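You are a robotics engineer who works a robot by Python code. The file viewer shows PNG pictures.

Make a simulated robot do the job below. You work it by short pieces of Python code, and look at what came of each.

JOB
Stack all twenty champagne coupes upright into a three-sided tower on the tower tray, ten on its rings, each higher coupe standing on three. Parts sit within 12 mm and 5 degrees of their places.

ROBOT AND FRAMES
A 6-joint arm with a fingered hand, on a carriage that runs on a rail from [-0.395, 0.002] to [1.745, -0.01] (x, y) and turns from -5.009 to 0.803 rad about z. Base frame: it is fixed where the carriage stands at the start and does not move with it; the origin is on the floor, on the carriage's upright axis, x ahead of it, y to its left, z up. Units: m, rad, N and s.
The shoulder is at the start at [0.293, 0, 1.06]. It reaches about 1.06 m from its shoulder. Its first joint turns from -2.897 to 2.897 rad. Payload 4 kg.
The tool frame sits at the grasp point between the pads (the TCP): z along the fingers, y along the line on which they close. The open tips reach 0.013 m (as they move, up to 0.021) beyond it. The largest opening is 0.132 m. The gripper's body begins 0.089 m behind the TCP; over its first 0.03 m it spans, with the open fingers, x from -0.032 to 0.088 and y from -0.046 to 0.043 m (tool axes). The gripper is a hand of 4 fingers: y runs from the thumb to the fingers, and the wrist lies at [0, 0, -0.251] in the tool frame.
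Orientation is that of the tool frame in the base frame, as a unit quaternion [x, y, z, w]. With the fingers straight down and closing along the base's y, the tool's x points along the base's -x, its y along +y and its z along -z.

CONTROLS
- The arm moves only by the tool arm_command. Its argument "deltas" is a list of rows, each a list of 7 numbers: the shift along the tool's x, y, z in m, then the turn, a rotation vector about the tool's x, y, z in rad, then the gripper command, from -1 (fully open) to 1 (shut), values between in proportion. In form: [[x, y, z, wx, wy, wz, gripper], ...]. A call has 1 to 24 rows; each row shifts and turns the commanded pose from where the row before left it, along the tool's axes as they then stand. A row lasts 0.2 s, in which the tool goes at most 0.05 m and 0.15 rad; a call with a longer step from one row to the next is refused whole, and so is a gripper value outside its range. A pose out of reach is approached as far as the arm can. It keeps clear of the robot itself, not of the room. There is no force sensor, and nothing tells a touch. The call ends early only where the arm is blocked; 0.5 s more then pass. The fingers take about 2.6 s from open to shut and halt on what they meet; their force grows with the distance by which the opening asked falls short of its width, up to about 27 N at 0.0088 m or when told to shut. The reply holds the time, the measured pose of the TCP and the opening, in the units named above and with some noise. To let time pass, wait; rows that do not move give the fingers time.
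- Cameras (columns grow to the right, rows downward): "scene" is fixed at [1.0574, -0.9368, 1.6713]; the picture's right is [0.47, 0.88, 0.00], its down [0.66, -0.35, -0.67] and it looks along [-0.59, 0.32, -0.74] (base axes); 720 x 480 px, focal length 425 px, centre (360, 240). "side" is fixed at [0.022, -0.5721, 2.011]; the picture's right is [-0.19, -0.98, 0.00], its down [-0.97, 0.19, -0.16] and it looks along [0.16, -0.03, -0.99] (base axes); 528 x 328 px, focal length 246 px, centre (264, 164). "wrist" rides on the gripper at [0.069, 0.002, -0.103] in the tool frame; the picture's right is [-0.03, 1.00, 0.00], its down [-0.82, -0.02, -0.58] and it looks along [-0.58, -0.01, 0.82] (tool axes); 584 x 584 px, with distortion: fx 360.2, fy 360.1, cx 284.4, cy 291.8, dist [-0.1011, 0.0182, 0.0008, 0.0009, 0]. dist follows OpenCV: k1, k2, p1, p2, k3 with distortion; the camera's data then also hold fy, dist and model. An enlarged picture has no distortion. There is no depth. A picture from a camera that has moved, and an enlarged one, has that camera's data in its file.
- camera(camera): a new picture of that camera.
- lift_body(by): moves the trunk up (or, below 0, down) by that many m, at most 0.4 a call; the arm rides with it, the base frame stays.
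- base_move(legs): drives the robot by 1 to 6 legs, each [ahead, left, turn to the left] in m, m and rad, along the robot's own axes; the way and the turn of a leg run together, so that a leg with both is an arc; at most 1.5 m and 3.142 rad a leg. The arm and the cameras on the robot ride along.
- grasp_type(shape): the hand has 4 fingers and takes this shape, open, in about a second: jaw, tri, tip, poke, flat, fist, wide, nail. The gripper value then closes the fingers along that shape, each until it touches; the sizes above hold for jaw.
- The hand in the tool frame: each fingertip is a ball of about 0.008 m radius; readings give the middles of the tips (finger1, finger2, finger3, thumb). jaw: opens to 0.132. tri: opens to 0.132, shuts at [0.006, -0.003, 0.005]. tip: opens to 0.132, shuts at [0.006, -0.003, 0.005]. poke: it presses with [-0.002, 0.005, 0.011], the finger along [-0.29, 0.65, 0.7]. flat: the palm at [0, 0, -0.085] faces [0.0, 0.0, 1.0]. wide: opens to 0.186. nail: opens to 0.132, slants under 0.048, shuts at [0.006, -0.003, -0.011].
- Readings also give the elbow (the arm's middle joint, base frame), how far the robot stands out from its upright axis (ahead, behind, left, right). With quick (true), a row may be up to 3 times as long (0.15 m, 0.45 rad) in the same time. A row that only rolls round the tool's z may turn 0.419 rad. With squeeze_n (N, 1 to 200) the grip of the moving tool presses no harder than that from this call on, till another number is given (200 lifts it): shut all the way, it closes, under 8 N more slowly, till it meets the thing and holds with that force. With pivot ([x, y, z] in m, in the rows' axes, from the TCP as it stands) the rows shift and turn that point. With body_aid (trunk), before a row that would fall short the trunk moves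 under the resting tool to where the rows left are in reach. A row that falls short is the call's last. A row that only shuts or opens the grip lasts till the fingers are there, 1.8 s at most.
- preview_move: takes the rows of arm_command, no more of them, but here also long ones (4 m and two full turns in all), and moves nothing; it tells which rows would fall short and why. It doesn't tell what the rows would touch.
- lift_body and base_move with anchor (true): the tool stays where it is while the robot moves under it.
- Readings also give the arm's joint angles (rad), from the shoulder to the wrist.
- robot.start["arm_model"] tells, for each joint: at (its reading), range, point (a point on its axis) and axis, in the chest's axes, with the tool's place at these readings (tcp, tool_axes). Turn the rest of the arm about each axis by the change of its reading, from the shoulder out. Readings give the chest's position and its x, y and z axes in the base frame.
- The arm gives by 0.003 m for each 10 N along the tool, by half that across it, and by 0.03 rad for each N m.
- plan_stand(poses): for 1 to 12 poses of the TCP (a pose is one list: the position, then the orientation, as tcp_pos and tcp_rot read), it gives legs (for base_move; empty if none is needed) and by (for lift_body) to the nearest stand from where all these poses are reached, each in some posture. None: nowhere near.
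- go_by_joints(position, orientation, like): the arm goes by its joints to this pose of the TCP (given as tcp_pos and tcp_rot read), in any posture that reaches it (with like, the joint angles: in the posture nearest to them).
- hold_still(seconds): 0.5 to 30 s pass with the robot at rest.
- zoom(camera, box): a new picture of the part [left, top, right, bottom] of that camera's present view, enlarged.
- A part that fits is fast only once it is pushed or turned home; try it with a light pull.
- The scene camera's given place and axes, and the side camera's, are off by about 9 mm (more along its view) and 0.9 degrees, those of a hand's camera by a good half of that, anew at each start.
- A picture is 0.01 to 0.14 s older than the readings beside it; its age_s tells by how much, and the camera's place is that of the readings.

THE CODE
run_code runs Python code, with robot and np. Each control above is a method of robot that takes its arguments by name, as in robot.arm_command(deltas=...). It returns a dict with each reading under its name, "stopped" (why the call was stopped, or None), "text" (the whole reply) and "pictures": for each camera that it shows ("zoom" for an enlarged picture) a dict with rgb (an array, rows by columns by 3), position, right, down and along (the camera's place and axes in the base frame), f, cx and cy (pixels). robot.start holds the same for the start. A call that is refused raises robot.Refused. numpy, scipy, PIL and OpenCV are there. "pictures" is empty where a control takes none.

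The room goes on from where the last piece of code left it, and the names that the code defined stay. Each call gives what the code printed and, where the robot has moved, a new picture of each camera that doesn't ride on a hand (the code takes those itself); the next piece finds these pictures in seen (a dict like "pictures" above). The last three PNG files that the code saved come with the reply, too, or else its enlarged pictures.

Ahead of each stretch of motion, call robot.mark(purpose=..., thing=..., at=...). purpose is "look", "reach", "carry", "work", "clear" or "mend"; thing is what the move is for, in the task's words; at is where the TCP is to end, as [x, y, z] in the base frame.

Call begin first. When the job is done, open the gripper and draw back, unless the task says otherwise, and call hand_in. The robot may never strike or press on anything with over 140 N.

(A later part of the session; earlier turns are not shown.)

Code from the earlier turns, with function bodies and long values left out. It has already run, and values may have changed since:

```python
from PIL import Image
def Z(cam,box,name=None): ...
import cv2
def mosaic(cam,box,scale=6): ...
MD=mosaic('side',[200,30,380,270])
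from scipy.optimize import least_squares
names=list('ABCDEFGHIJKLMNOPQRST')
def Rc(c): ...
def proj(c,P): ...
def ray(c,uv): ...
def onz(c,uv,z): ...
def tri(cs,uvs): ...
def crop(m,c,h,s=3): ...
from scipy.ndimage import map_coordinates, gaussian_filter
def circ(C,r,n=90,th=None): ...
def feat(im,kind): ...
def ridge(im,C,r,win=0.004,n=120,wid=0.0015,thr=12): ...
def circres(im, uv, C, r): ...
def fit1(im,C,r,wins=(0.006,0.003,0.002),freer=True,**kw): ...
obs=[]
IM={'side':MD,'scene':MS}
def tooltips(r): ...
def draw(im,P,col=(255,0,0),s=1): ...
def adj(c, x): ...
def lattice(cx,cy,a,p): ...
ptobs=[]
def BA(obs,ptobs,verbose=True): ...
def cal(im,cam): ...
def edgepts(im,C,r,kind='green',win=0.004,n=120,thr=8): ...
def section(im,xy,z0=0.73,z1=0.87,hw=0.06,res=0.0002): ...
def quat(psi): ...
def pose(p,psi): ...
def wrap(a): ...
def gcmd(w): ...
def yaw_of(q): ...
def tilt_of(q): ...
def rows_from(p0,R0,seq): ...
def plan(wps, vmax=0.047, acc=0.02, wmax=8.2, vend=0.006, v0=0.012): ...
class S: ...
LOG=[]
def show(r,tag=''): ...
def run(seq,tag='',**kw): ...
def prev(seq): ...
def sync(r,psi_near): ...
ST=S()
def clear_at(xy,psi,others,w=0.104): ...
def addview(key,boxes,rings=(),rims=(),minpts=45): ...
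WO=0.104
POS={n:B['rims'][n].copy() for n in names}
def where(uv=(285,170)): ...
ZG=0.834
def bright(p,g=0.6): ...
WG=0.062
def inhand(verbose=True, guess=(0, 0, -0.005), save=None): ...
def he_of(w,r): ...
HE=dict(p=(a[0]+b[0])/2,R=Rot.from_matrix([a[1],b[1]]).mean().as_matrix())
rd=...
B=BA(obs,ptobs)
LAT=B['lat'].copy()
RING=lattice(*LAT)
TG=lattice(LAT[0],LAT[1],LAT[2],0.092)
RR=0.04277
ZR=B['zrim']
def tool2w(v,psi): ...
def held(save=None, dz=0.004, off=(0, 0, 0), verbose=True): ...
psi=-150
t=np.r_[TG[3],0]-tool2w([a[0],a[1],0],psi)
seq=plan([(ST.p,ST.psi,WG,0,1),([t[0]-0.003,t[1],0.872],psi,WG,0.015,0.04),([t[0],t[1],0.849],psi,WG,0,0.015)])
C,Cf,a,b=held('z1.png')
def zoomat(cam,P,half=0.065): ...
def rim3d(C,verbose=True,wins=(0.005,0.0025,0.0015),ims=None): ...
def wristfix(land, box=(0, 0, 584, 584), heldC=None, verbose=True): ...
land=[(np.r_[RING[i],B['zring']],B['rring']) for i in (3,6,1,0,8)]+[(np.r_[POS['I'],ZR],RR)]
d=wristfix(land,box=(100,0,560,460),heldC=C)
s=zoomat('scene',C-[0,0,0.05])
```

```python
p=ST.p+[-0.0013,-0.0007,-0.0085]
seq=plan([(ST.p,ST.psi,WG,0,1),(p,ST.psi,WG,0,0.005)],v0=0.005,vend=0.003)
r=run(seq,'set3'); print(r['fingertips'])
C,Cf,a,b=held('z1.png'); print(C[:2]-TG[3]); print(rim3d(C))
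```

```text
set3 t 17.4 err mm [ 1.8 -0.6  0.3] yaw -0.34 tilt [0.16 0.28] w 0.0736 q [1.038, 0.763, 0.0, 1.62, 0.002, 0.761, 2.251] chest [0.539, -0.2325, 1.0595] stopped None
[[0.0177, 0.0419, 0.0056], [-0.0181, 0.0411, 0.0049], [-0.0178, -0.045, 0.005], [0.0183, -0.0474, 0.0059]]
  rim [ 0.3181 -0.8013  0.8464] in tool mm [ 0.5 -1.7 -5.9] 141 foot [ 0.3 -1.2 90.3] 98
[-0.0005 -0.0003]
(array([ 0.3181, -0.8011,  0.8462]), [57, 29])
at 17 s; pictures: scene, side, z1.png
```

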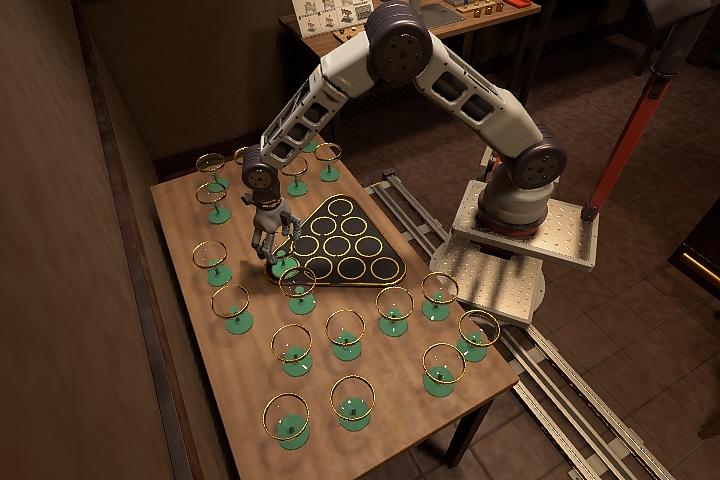

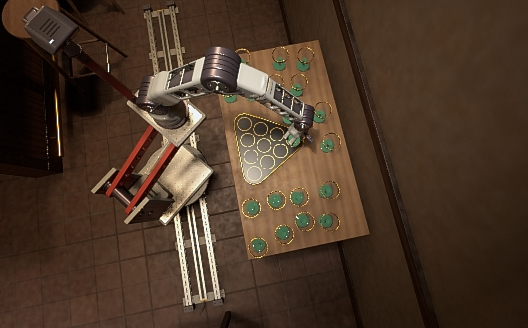

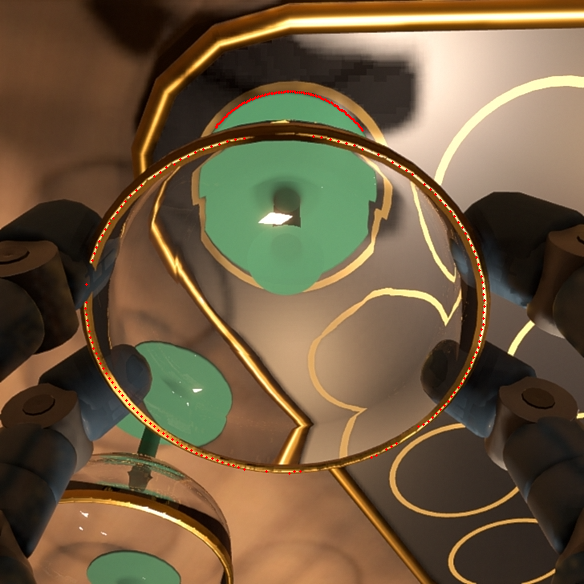

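```python
PL={}   # placed coupes: slot -> rim centre
left=[n for n in names if n!='L']
def release(tag):
    robot.mark(purpose='clear',thing='champagne coupe',at=list(map(float,ST.p)))
    return run([(ST.p.copy(),ST.psi,WO)],tag)
def obstacles(n): return [POS[m] for m in left if m!=n]+[v[:2] for k,v in PL.items() if k<10]
def seerim(C,box=(60,20,520,480),wins=(0.010,0.005,0.002),save=None):
    im=Z('wrist',list(box)); c=cal(im,'wrist'); C=np.array(C,float)
    for i,w in enumerate(wins):
        uv=ridge(c,C,RR,win=w,n=180,thr=6)
        if len(uv)<20: return C*np.nan,0
        o=least_squares(lambda x:np.r_[circres(c,uv,x,RR),(x[2]-C[2])*(3000 if i==0 else 300)],C,loss='cauchy',f_scale=1.5,x_scale=1e-3); C=o.x
    good=np.abs(o.fun[:-1])<2.5
    if save: Image.fromarray(im['rgb']).save(save)
    return C,int(good.sum())
ZH=0.864
def reach(n,psi,zc,via=()):
    # rise to clear, travel, end just over coupe n
    xy=POS[n]; print('clearance mm',int(1e3*clear_at(xy,psi,obstacles(n))))
    robot.mark(purpose='reach',thing='champagne coupe',at=[*map(float,xy),ZG])
    p=ST.p; wps=[(p,ST.psi,WO,0,1),([p[0],p[1],zc],ST.psi,WO,max(zc-p[2]-0.026,0.005),0.03)]
    for v in via: wps.append((v[0],v[1],WO,v[2],1))
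    zt=max(ZH+0.02,min(wps[-1][0][2],0.90))
    wps+=[([*xy,zt],psi,WO,zt-ZH-0.002,1),([*xy,ZH],psi,WO,0,0.03)]
    seq=plan(wps,vend=0.01); r=run(seq,'over'+n)
    C,k=seerim([*xy,ZR],save='z1.png'); print('  seen',C,k,'off mm',np.round((C-[*xy,ZR])*1e3,1)); return C,k
release('rel3'); print(seerim(C))
C3=C.copy()
C,k=reach('I',-150,0.888)
PL[3],n=rim3d(C3); print(PL[3],n,PL[3][:2]-TG[3])
```

```text
rel3 t 19.0 err mm [ 1.8 -0.7 -0.2] yaw -0.34 tilt [0.16 0.28] w 0.1031 q [1.038, 0.764, 0.0, 1.62, 0.002, 0.761, 2.251] chest [0.539, -0.2324, 1.0595] stopped None
(array([ 0.3179, -0.8006,  0.8444]), 147)
clearance mm 50
overI t 20.6 err mm [ 2.  -1.   0.7] yaw -0.34 tilt [0.08 0.14] w 0.1033 q [0.831, 0.674, 0.0, 1.723, 0.002, 0.747, 2.459] chest [0.5389, -0.2324, 1.0596] stopped None
  seen [ 0.4433 -0.8033  0.8375] 177 off mm [-0.7  0.5 -0.3]
[ 0.318  -0.801   0.8458] [40, 117] [-0.0005  0.    ]
at 21 s; pictures: scene, side, z1.png
```

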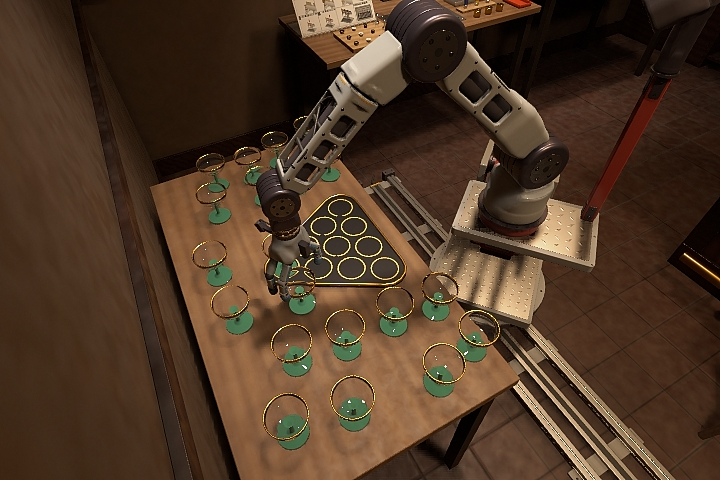

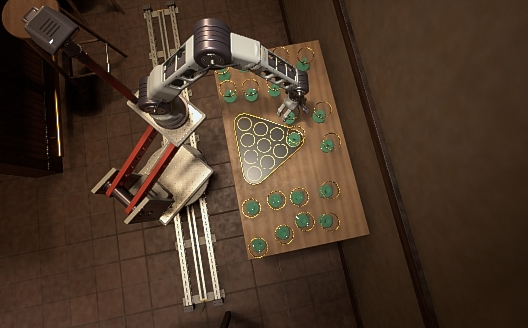

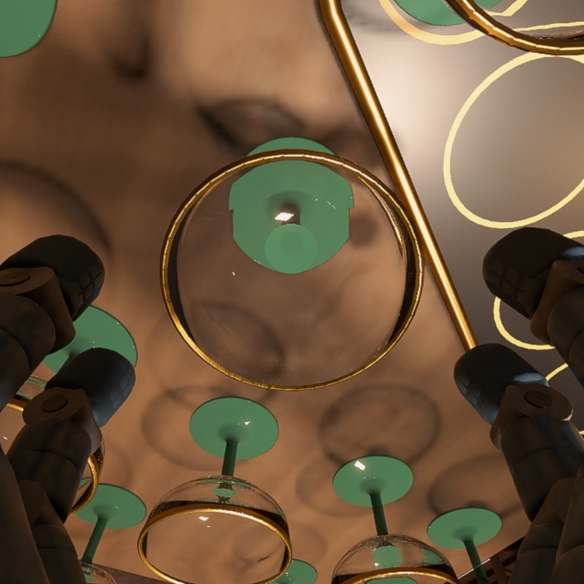

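```python
HE['p']=np.array([0.0693,0.0017,-0.1033])
def pictcp():
    w=robot.camera(camera='wrist')['pictures']['wrist']; R=Rc(w)@HE['R'].T
    return w['position']-R@HE['p'],R
def grip(n,C,psi=None,off=(0,0),wg=None):
    global WG
    tp,R=pictcp(); print('  true-cmd mm',np.round((tp-ST.p)*1e3,1))
    psi=ST.psi if psi is None else psi
    p=ST.p+(C-tp)-tool2w([off[0],off[1],0],psi); p[2]=ZG-np.clip(tp[2]-ST.p[2]-(C[2]-ZR),-0.002,0.002)
    robot.mark(purpose='reach',thing='champagne coupe',at=list(map(float,p)))
    seq=plan([(ST.p,ST.psi,WO,0,1),([p[0],p[1],0.852],psi,WO,0.004,0.02),(p,psi,WO,0,0.02)],vend=0.006)
    WG=0.064 if wg is None else wg
    seq+=[(p,psi,WG)]
    r=run(seq,'grip'+n); print('  ',r['fingertips']); left.remove(n)
    C,Cf,a,b=held(off=(off[0],off[1],0),verbose=False); tp,R=pictcp(); a=R.T@(C-tp); print('  in hand mm',np.round(a*1e3,1),'foot',np.round(R.T@(Cf-tp)*1e3,1)); return a
def carry(tgt,zrim,psi,out,zlift,via=(),inh=(0,0,-0.004),up=0.008,back=0.006,zover=None):
    # to a point 'back' outward of and 'up' above the seat
    o=np.array([np.cos(np.radians(out)),np.sin(np.radians(out)),0]); seat=np.r_[tgt,zrim]-tool2w(inh,psi)
    robot.mark(purpose='carry',thing='champagne coupe',at=list(map(float,seat)))
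    p=ST.p; end=seat+o*back+[0,0,up]; zover=zlift if zover is None else zover
    wps=[(p,ST.psi,WG,0,1),([p[0],p[1],p[2]+0.008],ST.psi,WG,0,0.012),([p[0],p[1],zlift],ST.psi,WG,min(0.03,(zlift-p[2])*0.45),1)]
    for v in via: wps.append((v[0],v[1],WG,v[2],1))
    q=end+o*0.008; wps+=[([q[0],q[1],zover],psi,WG,min(0.03,(zover-end[2])*0.6),0.042),(end,psi,WG,0,0.03)]
    seq=plan(wps,v0=0.006,vend=0.005,acc=0.014); ST.seq=seq; return seq
def pathclear(seq,inh=(0,0,-0.004),skip=()):
    # least gap between the carried coupe (with fingers) and every standing coupe, on a densified path
    prof=np.array([(0,.044),(.005,.0437),(.012,.042),(.02,.037),(.028,.028),(.036,.012),(.045,.0045),(.088,.006),(.094,.02),(.096,.034),(.0995,.034)])
    dz=np.arange(0,0.0996,0.002); pr=np.interp(dz,prof[:,0],prof[:,1])
    st=[(m,np.r_[POS[m],ZR]) for m in left]+list(PL.items()); best=(1,None); bf=(1,None)
    P=[(ST.p,ST.psi,ST.w)]+list(seq)
    for (a,pa,wa),(b_,pb,wb) in zip(P[:-1],P[1:]):
        for t in np.linspace(0,1,5):
            p=a+(b_-a)*t; ps=pa+(pb-pa)*t; c=p+tool2w(inh,ps) if inh is not None else None
            wv=max(wa+(wb-wa)*t,0.082)
            tips=[p+tool2w([sx*0.018,sy*(wv/2+0.008),z],ps) for sx in(-1,1) for sy in(-1,1) for z in(0.004,-0.012,-0.03)]
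            for m,s in st:
                if np.linalg.norm(s[:2]-p[:2])>0.2 or m in skip: continue
                if c is not None:
                    D=np.linalg.norm(s[:2]-c[:2]); g=np.hypot(np.maximum(D-pr[:,None]-pr[None,:],0),(c[2]-dz[:,None])-(s[2]-dz[None,:])).min()
                    if g<best[0]: best=(g,m)
                for f in tips:
                    g=np.hypot(np.maximum(np.linalg.norm(s[:2]-f[:2])-pr,0),f[2]-(s[2]-dz)).min()-0.0105
                    if g<bf[0]: bf=(g,m)
    print('  rows',len(seq),'coupe gap mm',round(best[0]*1e3,1),best[1],'finger gap mm',round(bf[0]*1e3,1),bf[1]); return best[0],bf[0]
a=grip('I',C)
seq=carry(TG[2],0.8458,-150,60,0.868,inh=a,via=[([0.425,-0.74,0.868],-150,0.02)]); pathclear(seq)
```

```text
true-cmd mm [-0.4 -1.   1.1]
gripI t 22.6 err mm [ 0.8 -0.7 -0.6] yaw -0.34 tilt [0.16 0.28] w 0.0727 q [0.833, 0.724, 0.0, 1.735, 0.002, 0.686, 2.456] chest [0.5389, -0.2325, 1.0595] stopped None
   [[0.0182, 0.0414, 0.0048], [-0.0184, 0.0413, 0.0052], [-0.0175, -0.0451, 0.0048], [0.018, -0.0464, 0.0057]]
  in hand mm [-0.1 -0.2 -5.3] foot [ 0.1 -0.3 90.9]
  rows 7 coupe gap mm 10.8 3 finger gap mm 13.1 3
at 23 s; pictures: scene, side, 202_zoom.png
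```

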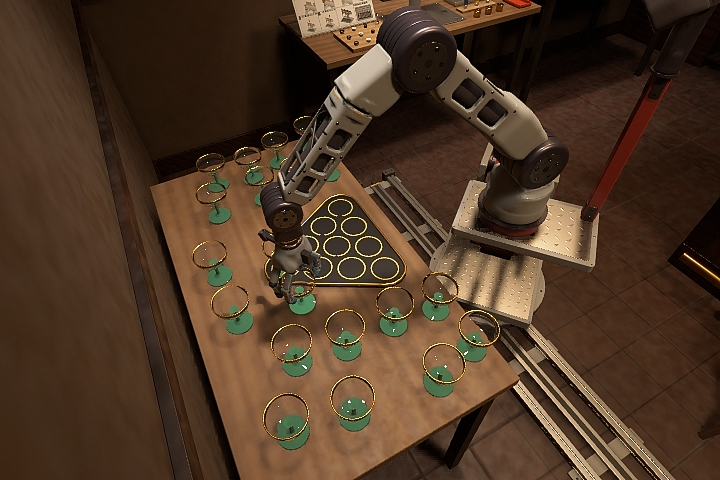

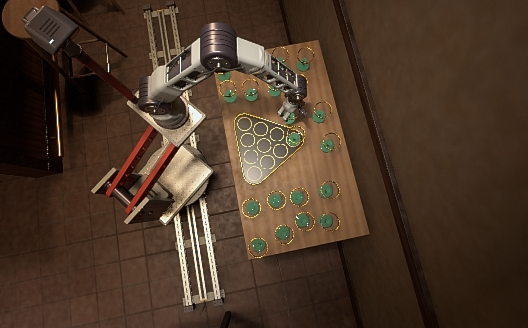

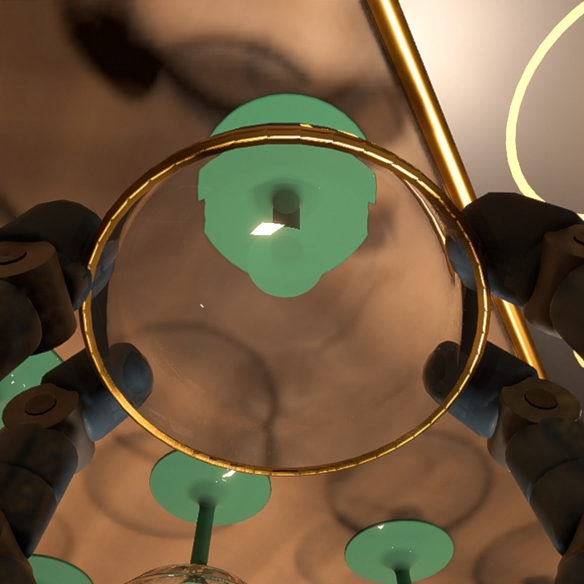

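```python
def survey(slot,off=(0,0,0)):
    C,Cf,a,b=held('z1.png',off=off,verbose=False); tp,R=pictcp()
    print('  in hand mm',np.round(R.T@(C-tp)*1e3,1),'foot-rim mm',np.round((Cf-C)[:2]*1e3,1),'true-cmd',np.round((tp-ST.p)*1e3,1))
    ztop=max([v[2] for v in PL.values()])
    land=[(v,RR) for k,v in PL.items() if v[2]>C[2]-0.05 and np.linalg.norm(v[:2]-C[:2])<0.2]
    if C[2]<0.9: land+=[(np.r_[RING[i],B['zring']],B['rring']) for i in range(10) if i not in PL and np.linalg.norm(RING[i]-C[:2])<0.17]
    else: land+=[(v,RR) for k,v in PL.items() if C[2]-0.15<v[2]<C[2]-0.05 and np.linalg.norm(v[:2]-C[:2])<0.12]
    d=wristfix(land,heldC=C); F,n=rim3d(C+d)
    print('  wrist',C,'fixed-up',C+d,'fixed cams',F,n)
    return C,C+d,F,n,Cf-C
r=run(seq,'over2'); S_=survey(2); print(TG[2])
```

```text
over2 t 24.4 err mm [ 0.5 -0.  -1. ] yaw -0.2 tilt [0.08 0.14] w 0.0723 q [1.007, 0.593, 0.0, 1.951, 0.003, 0.6, 2.281] chest [0.539, -0.2324, 1.0595] stopped None
  in hand mm [-0.1 -0.6 -5.4] foot-rim mm [ 0. -0.] true-cmd [-0.2 -1.1  0.1]
  pose shift mm [-0.6 -0.9  0.1] [38, 0, 45, 24, 69, 51, 36] 141
  wrist [ 0.3682 -0.718   0.8539] fixed-up [ 0.3676 -0.7188  0.854 ] fixed cams [ 0.3687 -0.7185  0.8546] [73, 33]
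[ 0.3652 -0.7217]
at 24 s; pictures: scene, side, z1.png
```

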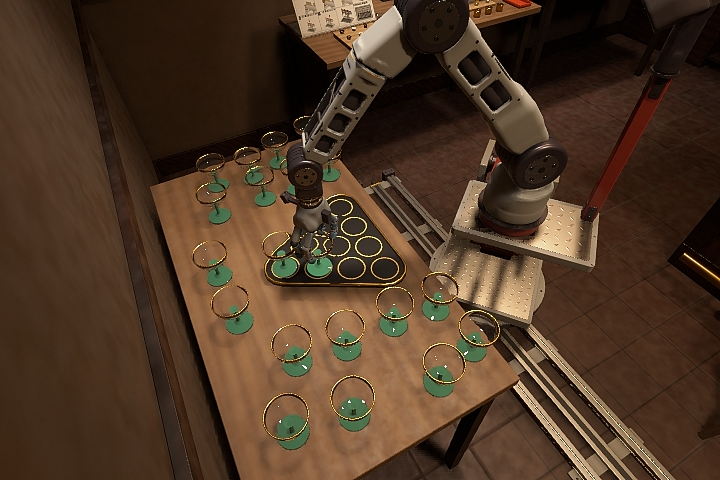

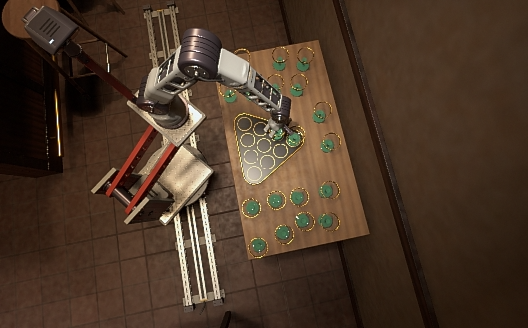

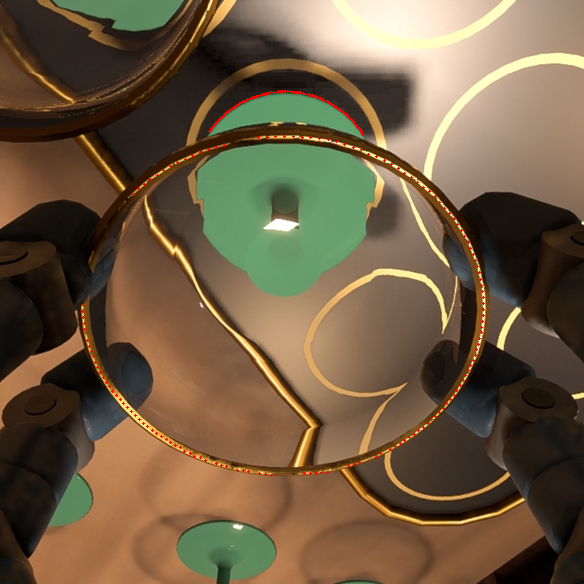

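```python
def best(S_):
    C,Cw,F,n,tl=S_; wf=(1.5 if min(n)>25 else 0.7 if max(n)>40 else 0) if np.linalg.norm(F-Cw)<0.0025 else 0
    return (0.5*C+Cw+wf*F)/(1.5+wf)
def setdown(slot,tgt,zrim,S_,press=0.0007):
    C=best(S_); d=np.r_[tgt,zrim-press]-C; p=ST.p+d; print('  move mm',np.round(d*1e3,1))
    assert np.linalg.norm(d[:2])<0.014 and -0.014<d[2]<-0.003
    seq=plan([(ST.p,ST.psi,WG,0,1),(p+[0,0,0.0035],ST.psi,WG,0.001,0.006),(p,ST.psi,WG,0,0.003)],v0=0.005,vend=0.003)
    r=run(seq,'set%d'%slot)
    C,Cf,a,b=held(verbose=False,off=getattr(ST,'off',(0,0,0))); F,n=rim3d(C); print('  seated: wrist',np.round((C-np.r_[tgt,zrim])*1e3,1),'fixed',np.round((F-np.r_[tgt,zrim])*1e3,1),n,'foot-rim',np.round((Cf-C)[:2]*1e3,1))
    PL[slot]=np.r_[tgt,zrim]; return C,F,n
def audit(keys=None):
    for k in (keys or PL):
        F,n=rim3d(PL[k]); ok=max(n)>45 and np.linalg.norm(F-PL[k])<0.006
        print('  slot',k,'moved mm',np.round((F-PL[k])*1e3,1),n,'from target',np.round((F[:2]-TGT[k])*1e3,1),'' if ok else 'UNSURE')
        if ok and min(n)>25: PL[k]=F
TGT={i:TG[i].copy() for i in range(10)}; Z1=0.8458
setdown(2,TGT[2],Z1,S_); release('rel2')
print([(p,int(1e3*clear_at(POS['J'],p,obstacles('J')))) for p in range(-180,60,15)])
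C,k=reach('J',-90,0.89); audit()
```

```text
move mm [-3.  -3.2 -9.2]
set2 t 25.3 err mm [1.3 0.7 0.9] yaw -0.34 tilt [0.05 0.25] w 0.0723 q [1.009, 0.614, 0.0, 1.943, 0.002, 0.588, 2.279] chest [0.539, -0.2324, 1.0596] stopped None
  seated: wrist [-0.6  0.2 -0.4] fixed [ 0.2  0.4 -0.1] [77, 35] foot-rim [-0.2 -0.2]
rel2 t 26.9 err mm [ 1.4 -0.6  0.2] yaw -0.34 tilt [0.05 0.25] w 0.1022 q [1.011, 0.616, 0.0, 1.943, 0.002, 0.586, 2.279] chest [0.539, -0.2324, 1.0595] stopped None
[(-180, 77), (-165, 74), (-150, 75), (-135, 62), (-120, 52), (-105, 49), (-90, 53), (-75, 50), (-60, 52), (-45, 60), (-30, 73), (-15, 86), (0, 77), (15, 74), (30, 75), (45, 62)]
clearance mm 53
overJ t 29.4 err mm [ 1.9 -0.2  0.6] yaw -0.16 tilt [ 0.16 -0.  ] w 0.1023 q [0.831, 1.037, 0.0, 0.977, 0.002, 1.129, 1.408] chest [0.539, -0.2324, 1.0596] stopped None
  seen [ 0.4183 -0.9646  0.838 ] 153 off mm [ 0.4 -0.6  0.1]
  slot 3 moved mm [0.  0.  0.1] [109, 117] from target [-0.5  0. ] 
  slot 2 moved mm [0.2 0.4 0. ] [109, 119] from target [0.2 0.4]
at 29 s; pictures: scene, side, z1.png
```

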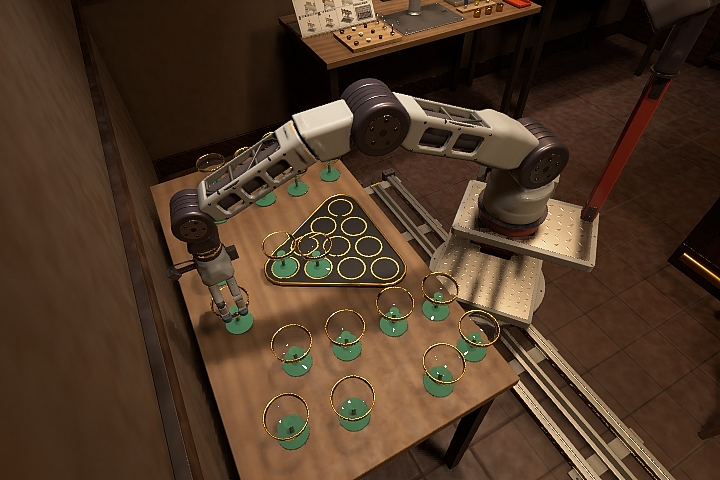

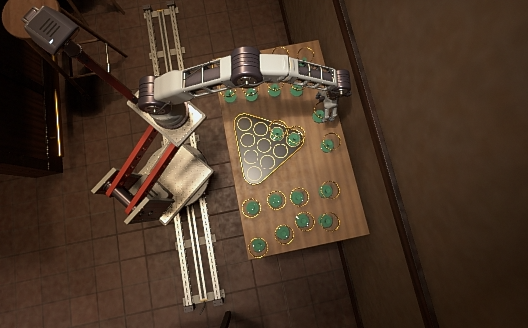

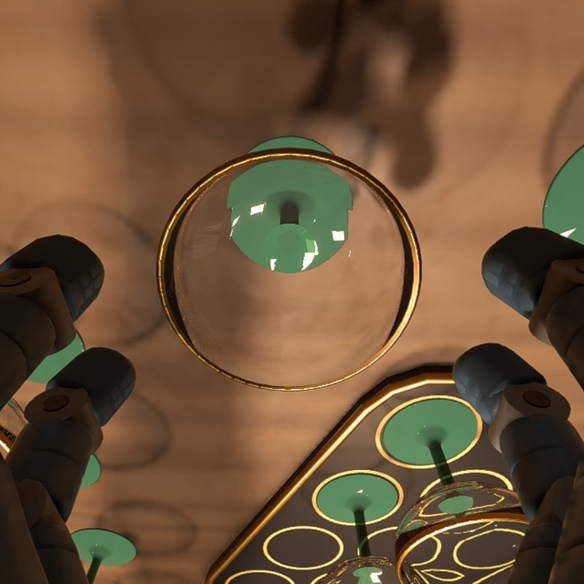

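```python
cD=cal(MD,'side'); print('floor line',onz(cD,np.array([[826,1272.],[535,80.]]),0.0),'rail at z=1',onz(cD,np.array([[850,10.],[1040,620.]]),1.0))
a=grip('J',C)
seq=carry(TGT[6],Z1,-30,150,0.972,inh=a); pathclear(seq); print(prev(seq))
```

```text
floor line [[-0.3824 -1.0882  0.    ]
 [ 1.3799 -1.1004  0.    ]] rail at z=1 [[ 0.7089 -1.0851  1.    ]
 [ 0.2156 -1.0927  1.    ]]
  true-cmd mm [ 0.4 -0.7  1.1]
gripJ t 31.5 err mm [ 0.9 -0.7 -0.8] yaw -0.16 tilt [ 0.16 -0.  ] w 0.0732 q [0.831, 1.072, 0.0, 0.991, 0.002, 1.079, 1.408] chest [0.5389, -0.2325, 1.0595] stopped None
   [[0.0187, 0.0428, 0.0048], [-0.0181, 0.0392, 0.0059], [-0.018, -0.0452, 0.0062], [0.0188, -0.0458, 0.0062]]
  in hand mm [ 0.3 -0.7 -4.2] foot [ 0.7 -0.1 92. ]
  rows 17 coupe gap mm 9.6 3 finger gap mm 12.8 3
every row is in reach
fingertips at the last pose, as now bent (base frame): [[0.263, -0.765, 0.845], [0.233, -0.744, 0.844], [0.276, -0.671, 0.844], [0.308, -0.688, 0.844]]
at 31 s; pictures: scene, side, 226_zoom.png
```

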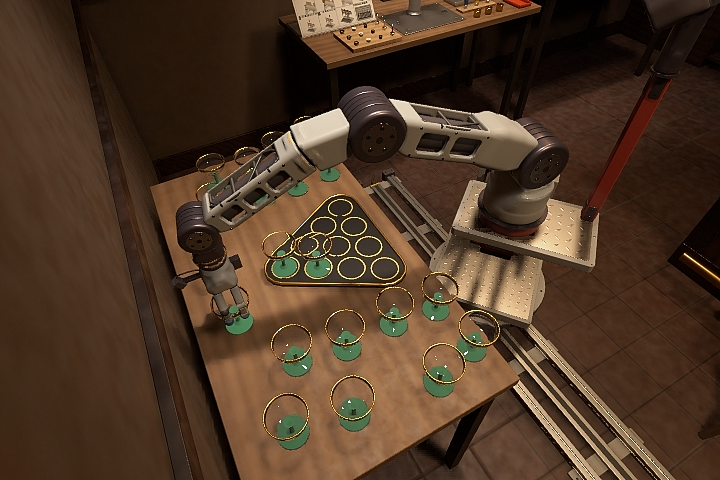

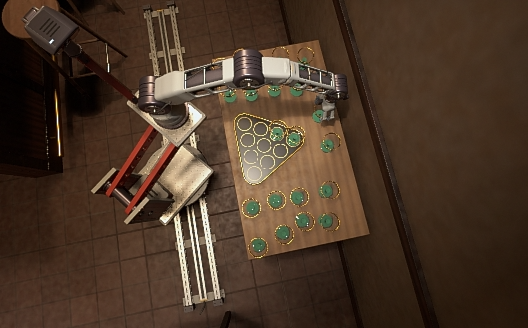

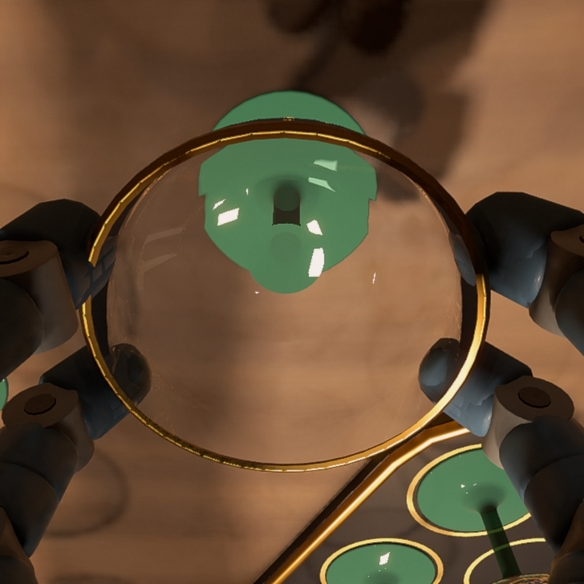

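```python
def lagged(seq,tau=0.2):
    P=np.array([np.r_[p,ps,w] for p,ps,w in [(ST.p,ST.psi,ST.w)]+list(seq)+[seq[-1]]*2]); t=np.arange(len(P))*0.2
    x=P[0].copy(); out=[]
    for i,tt in enumerate(np.arange(0.01,t[-1],0.01)):
        u=np.array([np.interp(tt,t,P[:,k]) for k in range(5)]); x=x+(u-x)*0.01/tau
        if i%15==14: out.append((x[:3].copy(),x[3],x[4]))
    return out
g,f=pathclear(lagged(seq),a)
if g>0.007 and f>0.004:
    r=run(seq,'over6'); S_=survey(6); print(TGT[6])
```

```text
rows 25 coupe gap mm 10.4 3 finger gap mm 13.0 3
over6 t 35.3 err mm [ 1.9 -0.1  0.9] yaw -0.02 tilt [ 0.11 -0.03] w 0.0727 q [1.175, 0.66, 0.0, 1.81, 0.0, 0.674, 0.019] chest [0.539, -0.2324, 1.0595] stopped None
  in hand mm [ 1.  -1.  -4.4] foot-rim mm [-0.1 -0.8] true-cmd [ 1.1 -0.9  0.7]
  pose shift mm [ 0.8  2.7 -0.2] [41, 44, 24, 43, 44, 20, 0] 117
  wrist [ 0.2698 -0.7189  0.8547] fixed-up [ 0.2706 -0.7162  0.8545] fixed cams [ 0.2706 -0.7162  0.8546] [71, 34]
[ 0.2732 -0.7209]
at 35 s; pictures: scene, side, z1.png
```

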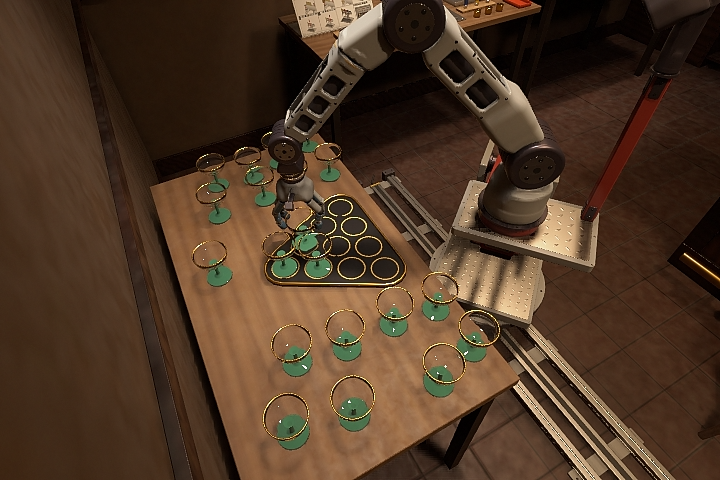

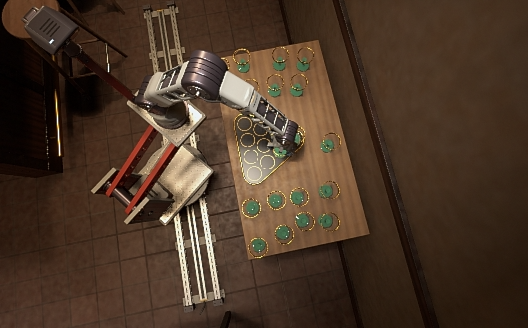

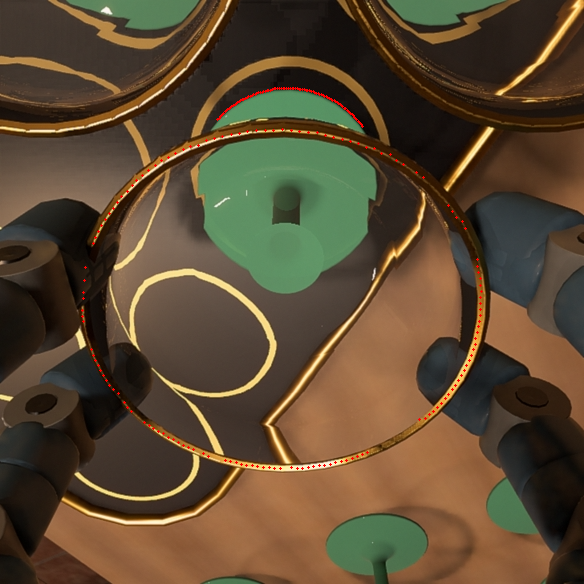

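```python
def best(S_):
    C,Cw,F,n,tl=S_; wf=(1.5 if min(n)>25 else 0.7 if max(n)>40 else 0) if np.linalg.norm(F-Cw)<0.0025 else 0
    return (Cw+wf*F)/(1+wf)
setdown(6,TGT[6],Z1,S_); release('rel6')
for n in 'HGF': print(n,[(p,int(1e3*clear_at(POS[n],p,obstacles(n)))) for p in range(-150,60,15)])
C,k=reach('H',-75,0.895); audit()
```

```text
move mm [ 2.6 -4.7 -9.4]
set6 t 36.2 err mm [1.4 1.  0.2] yaw -0.02 tilt [ 0. -0.] w 0.0727 q [1.169, 0.677, 0.0, 1.803, 0.0, 0.66, 0.024] chest [0.539, -0.2324, 1.0595] stopped None
  seated: wrist [-1.1 -1.8 -0.4] fixed [-1.4  0.3  0.1] [65, 37] foot-rim [-0.2 -0.9]
rel6 t 38.0 err mm [1.4 1.1 0.2] yaw -0.02 tilt [ 0. -0.] w 0.1028 q [1.169, 0.677, 0.0, 1.803, 0.0, 0.661, 0.024] chest [0.539, -0.2324, 1.0595] stopped None
H [(-150, 14), (-135, 28), (-120, 41), (-105, 38), (-90, 39), (-75, 36), (-60, 21), (-45, 9), (-30, 4), (-15, 7), (0, 4), (15, 5), (30, 14), (45, 28)]
G [(-150, 14), (-135, 25), (-120, 39), (-105, 42), (-90, 41), (-75, 36), (-60, 21), (-45, 9), (-30, 4), (-15, 7), (0, 4), (15, 5), (30, 14), (45, 25)]
F [(-150, 8), (-135, 21), (-120, 37), (-105, 53), (-90, 53), (-75, 36), (-60, 21), (-45, 7), (-30, 0), (-15, 1), (0, 1), (15, 0), (30, 8), (45, 21)]
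clearance mm 36
overH t 40.7 err mm [ 2.  -0.3  0.3] yaw -0.05 tilt [0.07 0.09] w 0.1028 q [0.59, 0.808, 0.0, 1.45, 0.002, 0.881, 1.386] chest [0.5389, -0.2324, 1.0596] stopped None
  seen [ 0.5876 -0.8801  0.8381] 167 off mm [-1.  -0.5  0.3]
  slot 3 moved mm [-0.1 -0.   0.2] [6, 115] from target [-0.6  0. ] 
  slot 2 moved mm [ 0.   0.  -0.1] [67, 117] from target [0.2 0.4] 
  slot 6 moved mm [-0.9 -0.2 -2.8] [8, 115] from target [-0.9 -0.2]
at 41 s; pictures: scene, side, z1.png
```

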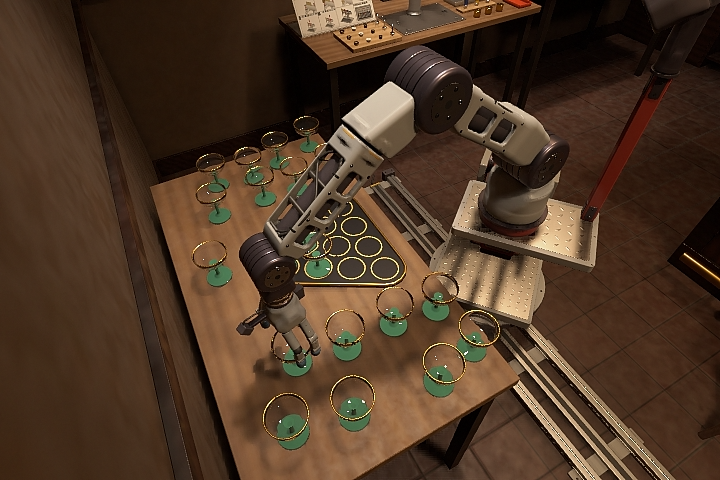

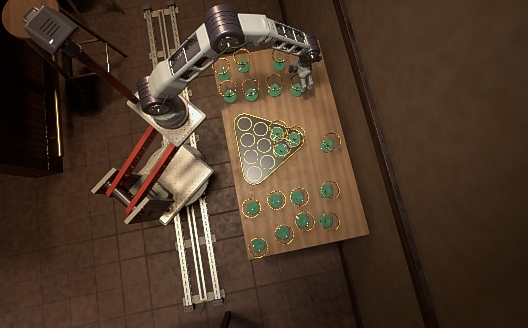

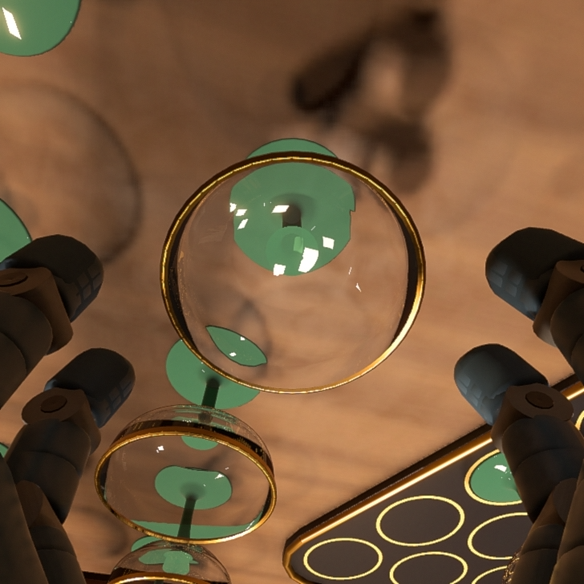

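```python
def audit(keys=None,quiet=False):
    out=[]
    for k in (keys or list(PL)):
        ims=[zoomat(c,PL[k]) for c in('scene','side')]
        F,n=rim3d(PL[k],ims=ims)
        if min(n)<=35 and max(n)>45:
            o=fit1(ims[int(np.argmax(n))],PL[k],RR,wins=(0.004,0.002),freer=False)
            if o: F=o[0]
        ok=max(n)>45 and np.linalg.norm(F-PL[k])<0.006
        out.append('%d: moved %s tgt %s %s%s'%(k,np.round((F-PL[k])*1e3,1),np.round((F[:2]-TGT[k])*1e3,1),n,'' if ok else ' UNSURE'))
        if ok: PL[k]=F
    print('  '+'\n  '.join(out))
def go(seq,a,slot,gmin=0.007,fmin=0.004):
    g,f=pathclear(seq,a); g2,f2=pathclear(lagged(seq),a)
    assert min(g,g2)>gmin and min(f,f2)>fmin,'path too close'
    t=prev(seq); assert t.startswith('every row'),t
    run(seq,'over%d'%slot); s=survey(slot,off=getattr(ST,'off',(0,0,0))); print('  target',TGT[slot]); return s
audit([6])
assert np.linalg.norm(C[:2]-POS['H'])<0.004
a=grip('H',C)
seq=carry(TGT[5],Z1,-90,90,0.872,inh=a,via=[([0.43,-0.615,0.874],-87,0.06)]); S_=go(seq,a,5)
```

```text
6: moved [-1.5  0.2  0. ] tgt [-1.5  0.2] [4, 115]
  true-cmd mm [ 0.5 -1.   0.7]
gripH t 42.8 err mm [ 2.3 -0.1  0.1] yaw 0.11 tilt [ 0.09 -0.07] w 0.0733 q [0.592, 0.848, 0.0, 1.463, 0.003, 0.829, 1.382] chest [0.5389, -0.2325, 1.0595] stopped None
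   [[0.0174, 0.0419, 0.0048], [-0.018, 0.0417, 0.0059], [-0.0182, -0.0453, 0.0047], [0.0193, -0.0477, 0.0044]]
  in hand mm [ 0.3 -0.8 -3.2] foot [ 0.3 -0.2 93. ]
  rows 13 coupe gap mm 9.8 2 finger gap mm 12.9 6
  rows 19 coupe gap mm 10.1 2 finger gap mm 14.0 6
over5 t 45.8 err mm [ 1.3 -0.4  0.4] yaw 0.08 tilt [-0.08 -0.08] w 0.0732 q [1.164, 0.504, 0.0, 2.129, -0.002, 0.506, 1.075] chest [0.539, -0.2324, 1.0595] stopped None
  in hand mm [-1.5 -1.  -1.8] foot-rim mm [-1.  -2.3] true-cmd [ 1.1 -0.8  0.3]
  pose shift mm [ 1.6  1.1 -0.2] [0, 43, 32, 22, 40, 0, 50, 0, 51, 24] 155
  wrist [ 0.3212 -0.6347  0.8527] fixed-up [ 0.3228 -0.6336  0.8525] fixed cams [ 0.3222 -0.636   0.8545] [21, 28]
  target [ 0.3199 -0.6416]
at 46 s; pictures: scene, side, z1.png
```

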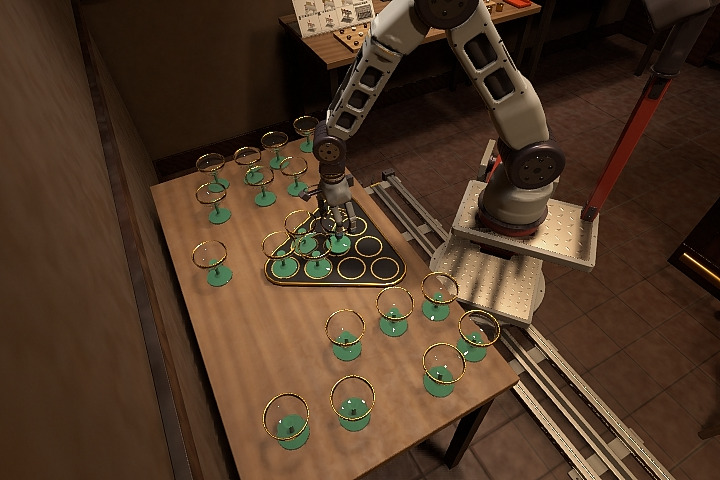

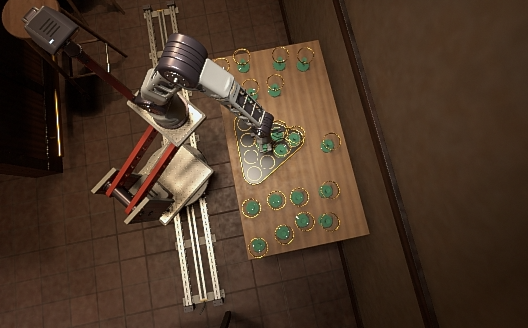

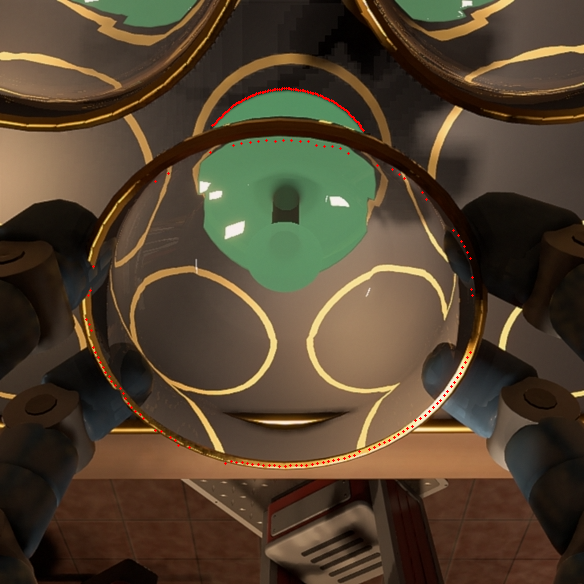

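```python
def satband(c,C,win=0.004,n=180):
    # centre of the saturated gold band, from its two edges
    a=c['rgb'].astype(np.float32)
    if '_sat' not in c: c['_sat']=gaussian_filter(np.clip((a[...,0]-a[...,2])/(a[...,0]+12),-0.2,1)*100,0.8)
    return c['_sat']
def ridge2(c,C,r,win,n=180,thr=6):
    uv=ridge(c,C,r,win=win,n=n,thr=thr)
    if not len(uv): return uv
    px=c['rgb'][np.clip(uv[:,1].astype(int),0,c['rgb'].shape[0]-1),np.clip(uv[:,0].astype(int),0,c['rgb'].shape[1]-1)].astype(float)
    return uv[(px[:,0]>px[:,1]*0.98)&((px[:,2]<0.42*px[:,0])|(px[:,0]>215))]
def held(save=None,dz=0.004,off=(0,0,0),verbose=True):
    im=Z('wrist',[100,70,480,450]); c=cal(im,'wrist'); tp,R=pictcp()
    prior=getattr(ST,'inh',None); C=tp+R@(np.array([off[0],off[1],-dz]) if prior is None else prior); C0=C.copy()
    for w in ((0.006,0.003,0.0015) if prior is None else (0.003,0.0015)):
        uv=ridge2(c,C,RR,w)
        o=least_squares(lambda x:np.r_[circres(c,uv,x,RR),(x[2]-C0[2])*(300 if prior is None else 3000)],C,loss='cauchy',f_scale=1.5,x_scale=1e-3); C=o.x
    good=np.abs(o.fun[:-1])<3; Cf=C-[0,0,0.0962]
    for w in (0.012,0.004,0.002):
        uf=edgepts(c,Cf,0.034,win=w,n=360,thr=12)
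        q=onz(c,uf,C[2]); uf=uf[np.linalg.norm(q[:,:2]-C[:2],axis=1)>0.0455]
        if len(uf)<10: Cf=Cf*np.nan; break
        of=least_squares(lambda x:circres(c,uf,np.r_[x,Cf[2]],0.0341),Cf[:2],loss='cauchy',f_scale=1,x_scale=1e-3); Cf[:2]=of.x
    a=ST.R.inv().apply(C-ST.p); b=ST.R.inv().apply(Cf-ST.p)
    if verbose: print('  rim',C,'in tool mm',np.round(a*1e3,1),good.sum(),'foot',np.round(b*1e3,1),len(uf))
    if save:
        v=im['rgb'].copy()
        for u in np.r_[uv[good],uf]: cv2.circle(v,(int(u[0]),int(u[1])),1,(255,0,0),-1)
        Image.fromarray(v).save(save)
    return C,Cf,a,b
_grip=grip
def grip(n,C,**kw):
    ST.inh=None; assert np.linalg.norm(C[:2]-POS[n])<0.006,'coupe has moved'
    a=_grip(n,C,**kw); ST.inh=a; return a
ST.inh=a; S_=survey(5)
```

```text
in hand mm [ 0.6 -0.7 -3.2] foot-rim mm [-0.7 -0.4] true-cmd [ 1.1 -0.8  0.3]
  pose shift mm [ 1.6  1.1 -0.2] [0, 42, 32, 21, 38, 0, 45, 0, 48, 24] 144
  wrist [ 0.3209 -0.6368  0.8541] fixed-up [ 0.3225 -0.6356  0.8539] fixed cams [ 0.3223 -0.6359  0.8545] [21, 26]
at 46 s; pictures: z1.png
```

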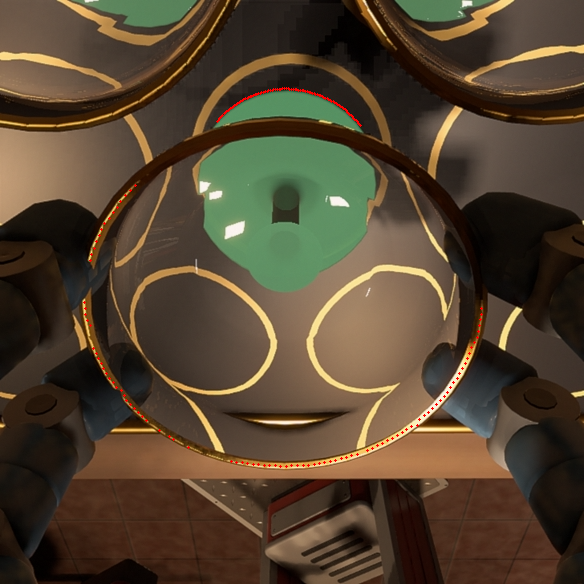

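```python
TGT[7]+=[-0.001,0]; TGT[9]+=[-0.001,0]; TGT[1]+=[0.0005,-0.0008]; TGT[8]+=[-0.0005,0]; TGT[4]+=[0.0015,0.0026]; TGT[0]+=[0.0015,0]
setdown(5,TGT[5],Z1,S_); release('rel5')
for n in 'GDC': print(n,[(p,int(1e3*clear_at(POS[n],p,obstacles(n)))) for p in range(-150,60,15)])
C,k=reach('G',-72,0.892); audit()
```

```text
move mm [-2.6 -6.  -8.8]
set5 t 46.8 err mm [0.4 0.3 1.3] yaw 0.08 tilt [-0.16 -0.16] w 0.0732 q [1.164, 0.532, 0.0, 2.11, -0.003, 0.496, 1.075] chest [0.5389, -0.2325, 1.0595] stopped None
  seated: wrist [-2.9  0.  -0. ] fixed [-0.7 -0.8  0.5] [24, 29] foot-rim [-0.4 -0.2]
rel5 t 48.5 err mm [0.4 0.5 1.8] yaw 0.08 tilt [-0.24 -0.24] w 0.1043 q [1.164, 0.531, 0.0, 2.11, -0.003, 0.496, 1.075] chest [0.539, -0.2324, 1.0595] stopped None
G [(-150, 15), (-135, 25), (-120, 39), (-105, 42), (-90, 41), (-75, 47), (-60, 39), (-45, 25), (-30, 15), (-15, 12), (0, 16), (15, 12), (30, 15), (45, 25)]
D [(-150, 27), (-135, 40), (-120, 56), (-105, 73), (-90, 60), (-75, 44), (-60, 29), (-45, 19), (-30, 15), (-15, 19), (0, 15), (15, 17), (30, 27), (45, 40)]
C [(-150, 27), (-135, 40), (-120, 42), (-105, 42), (-90, 41), (-75, 44), (-60, 29), (-45, 19), (-30, 15), (-15, 19), (0, 15), (15, 17), (30, 27), (45, 40)]
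clearance mm 49
overG t 50.9 err mm [ 1.5 -0.7  0.1] yaw -0.02 tilt [-0.19  0.13] w 0.1043 q [0.527, 0.599, 0.0, 1.878, -0.002, 0.665, 1.4] chest [0.539, -0.2324, 1.0596] stopped None
  seen [ 0.611  -0.7612  0.8376] 170 off mm [-0.9 -0.1 -0.2]
  3: moved [-0. -0. -0.] tgt [-0.5  0. ] [115, 116]
  2: moved [-0.  -0.   0.1] tgt [0.2 0.4] [57, 117]
  6: moved [0.  0.1 0. ] tgt [-1.5  0.2] [105, 116]
  5: moved [-1.3 -0.9  0. ] tgt [-1.3 -0.9] [24, 118]
at 51 s; pictures: scene, side, z1.png
```

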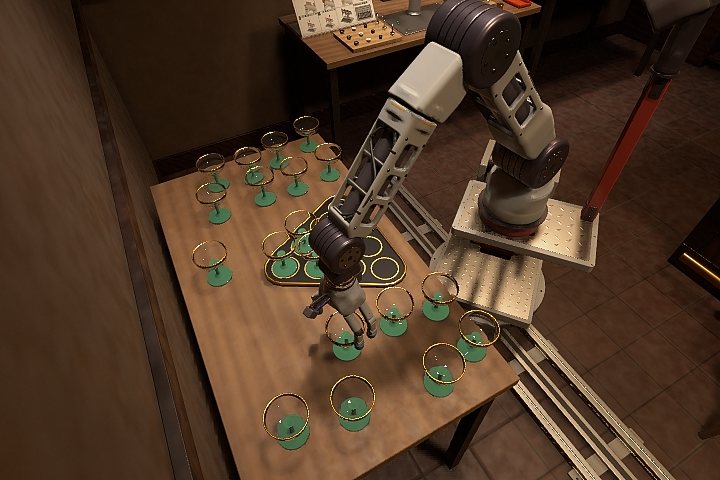

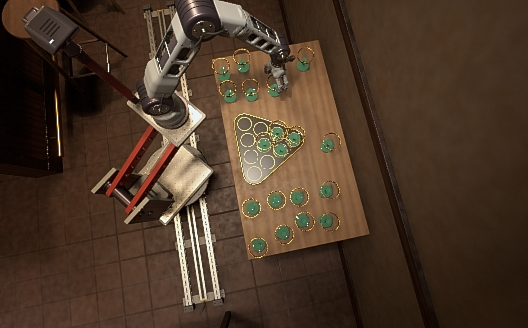

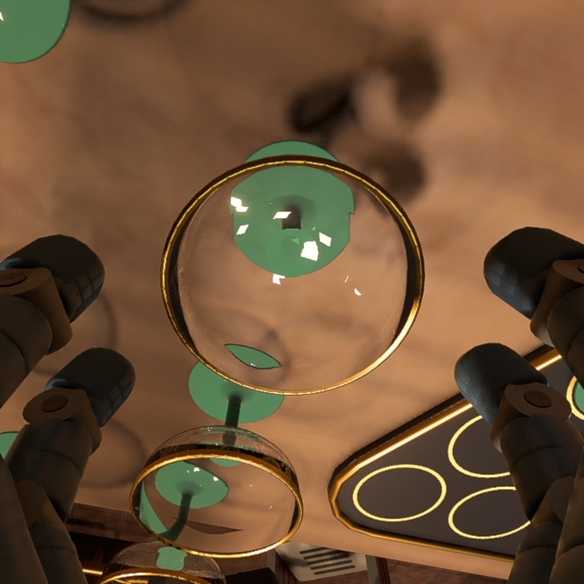

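```python
a=grip('G',C)
seq=carry(TGT[8],Z1,-30,150,0.972,inh=a); S_=go(seq,a,8)
```

```text
true-cmd mm [ 0.9 -1.6  0.5]
gripG t 53.2 err mm [ 1.5 -1.2  0.7] yaw -0.02 tilt [ 0. -0.] w 0.0733 q [0.532, 0.648, 0.0, 1.895, -0.002, 0.6, 1.396] chest [0.539, -0.2325, 1.0595] stopped None
   [[0.0176, 0.0419, 0.0051], [-0.0174, 0.0401, 0.004], [-0.018, -0.0445, 0.0044], [0.0192, -0.0478, 0.0049]]
  in hand mm [ 1.5 -0.2 -2.7] foot [ 1.5  0.1 93.5]
  rows 19 coupe gap mm 9.3 5 finger gap mm 13.4 6
  rows 28 coupe gap mm 9.8 5 finger gap mm 13.6 6
over8 t 57.4 err mm [-0.1 -0.1  0.4] yaw -0.13 tilt [-0.03 -0.11] w 0.0729 q [1.332, 0.588, 0.0, 1.95, -0.002, 0.604, -0.138] chest [0.5389, -0.2324, 1.0596] stopped None
  in hand mm [ 2.1 -0.4 -2.9] foot-rim mm [-0.3 -0.5] true-cmd [ 0.8 -0.2  0.6]
  pose shift mm [0.1 2.3 0.8] [0, 0, 42, 44, 30, 41, 45, 0] 114
  wrist [ 0.2237 -0.6381  0.8546] fixed-up [ 0.2238 -0.6358  0.8554] fixed cams [ 0.2239 -0.6359  0.8557] [65, 35]
  target [ 0.2274 -0.6408]
at 57 s; pictures: scene, side, z1.png
```

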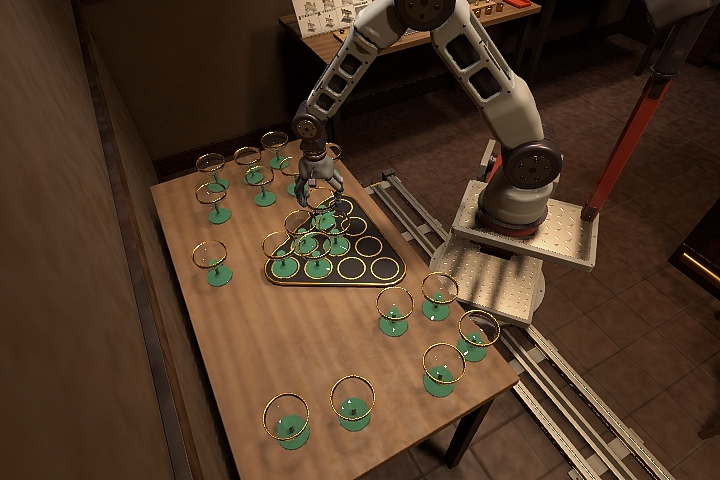

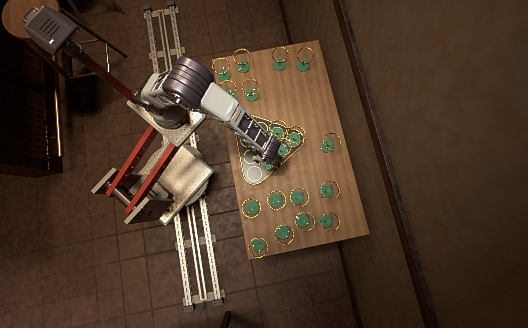

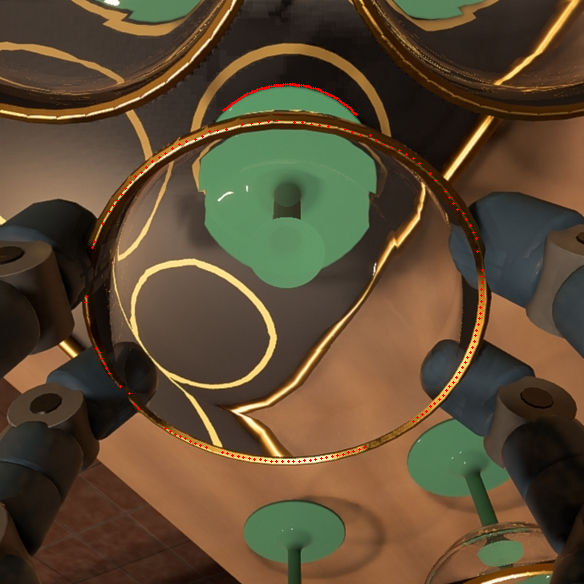

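```python
setdown(8,TGT[8],Z1,S_); release('rel8')
C,k=reach('D',-80,0.895); audit()
```

```text
move mm [  3.5  -5.  -10.5]
set8 t 58.3 err mm [1.1 0.1 1. ] yaw -0.13 tilt [-0.03 -0.11] w 0.0728 q [1.321, 0.609, 0.0, 1.948, -0.002, 0.585, -0.127] chest [0.539, -0.2323, 1.0596] stopped None
  seated: wrist [-1.  -2.6  0.4] fixed [-0.1 -0.2  0.2] [66, 35] foot-rim [-0.2 -0.6]
rel8 t 59.9 err mm [1.7 0.6 0.3] yaw -0.13 tilt [ 0.08 -0.14] w 0.1031 q [1.321, 0.611, 0.0, 1.948, -0.002, 0.585, -0.127] chest [0.539, -0.2324, 1.0595] stopped None
clearance mm 49
overD t 63.5 err mm [ 2.3 -0.5  1.1] yaw -0.02 tilt [-0.01  0.16] w 0.1035 q [0.408, 1.037, 0.0, 0.977, -0.002, 1.131, 1.656] chest [0.5389, -0.2324, 1.0596] stopped None
  seen [ 0.7279 -0.9486  0.8378] 145 off mm [0.5 0.3 0. ]
  3: moved [0. 0. 0.] tgt [-0.5  0. ] [114, 117]
  2: moved [-0.   0.  -0.1] tgt [0.2 0.4] [51, 115]
  6: moved [ 0. -0.  0.] tgt [-1.4  0.2] [112, 118]
  5: moved [-0. -0.  0.] tgt [-1.3 -0.9] [44, 116]
  8: moved [-0.1 -0.2  0. ] tgt [-0.1 -0.2] [103, 115]
at 63 s; pictures: scene, side, z1.png
```

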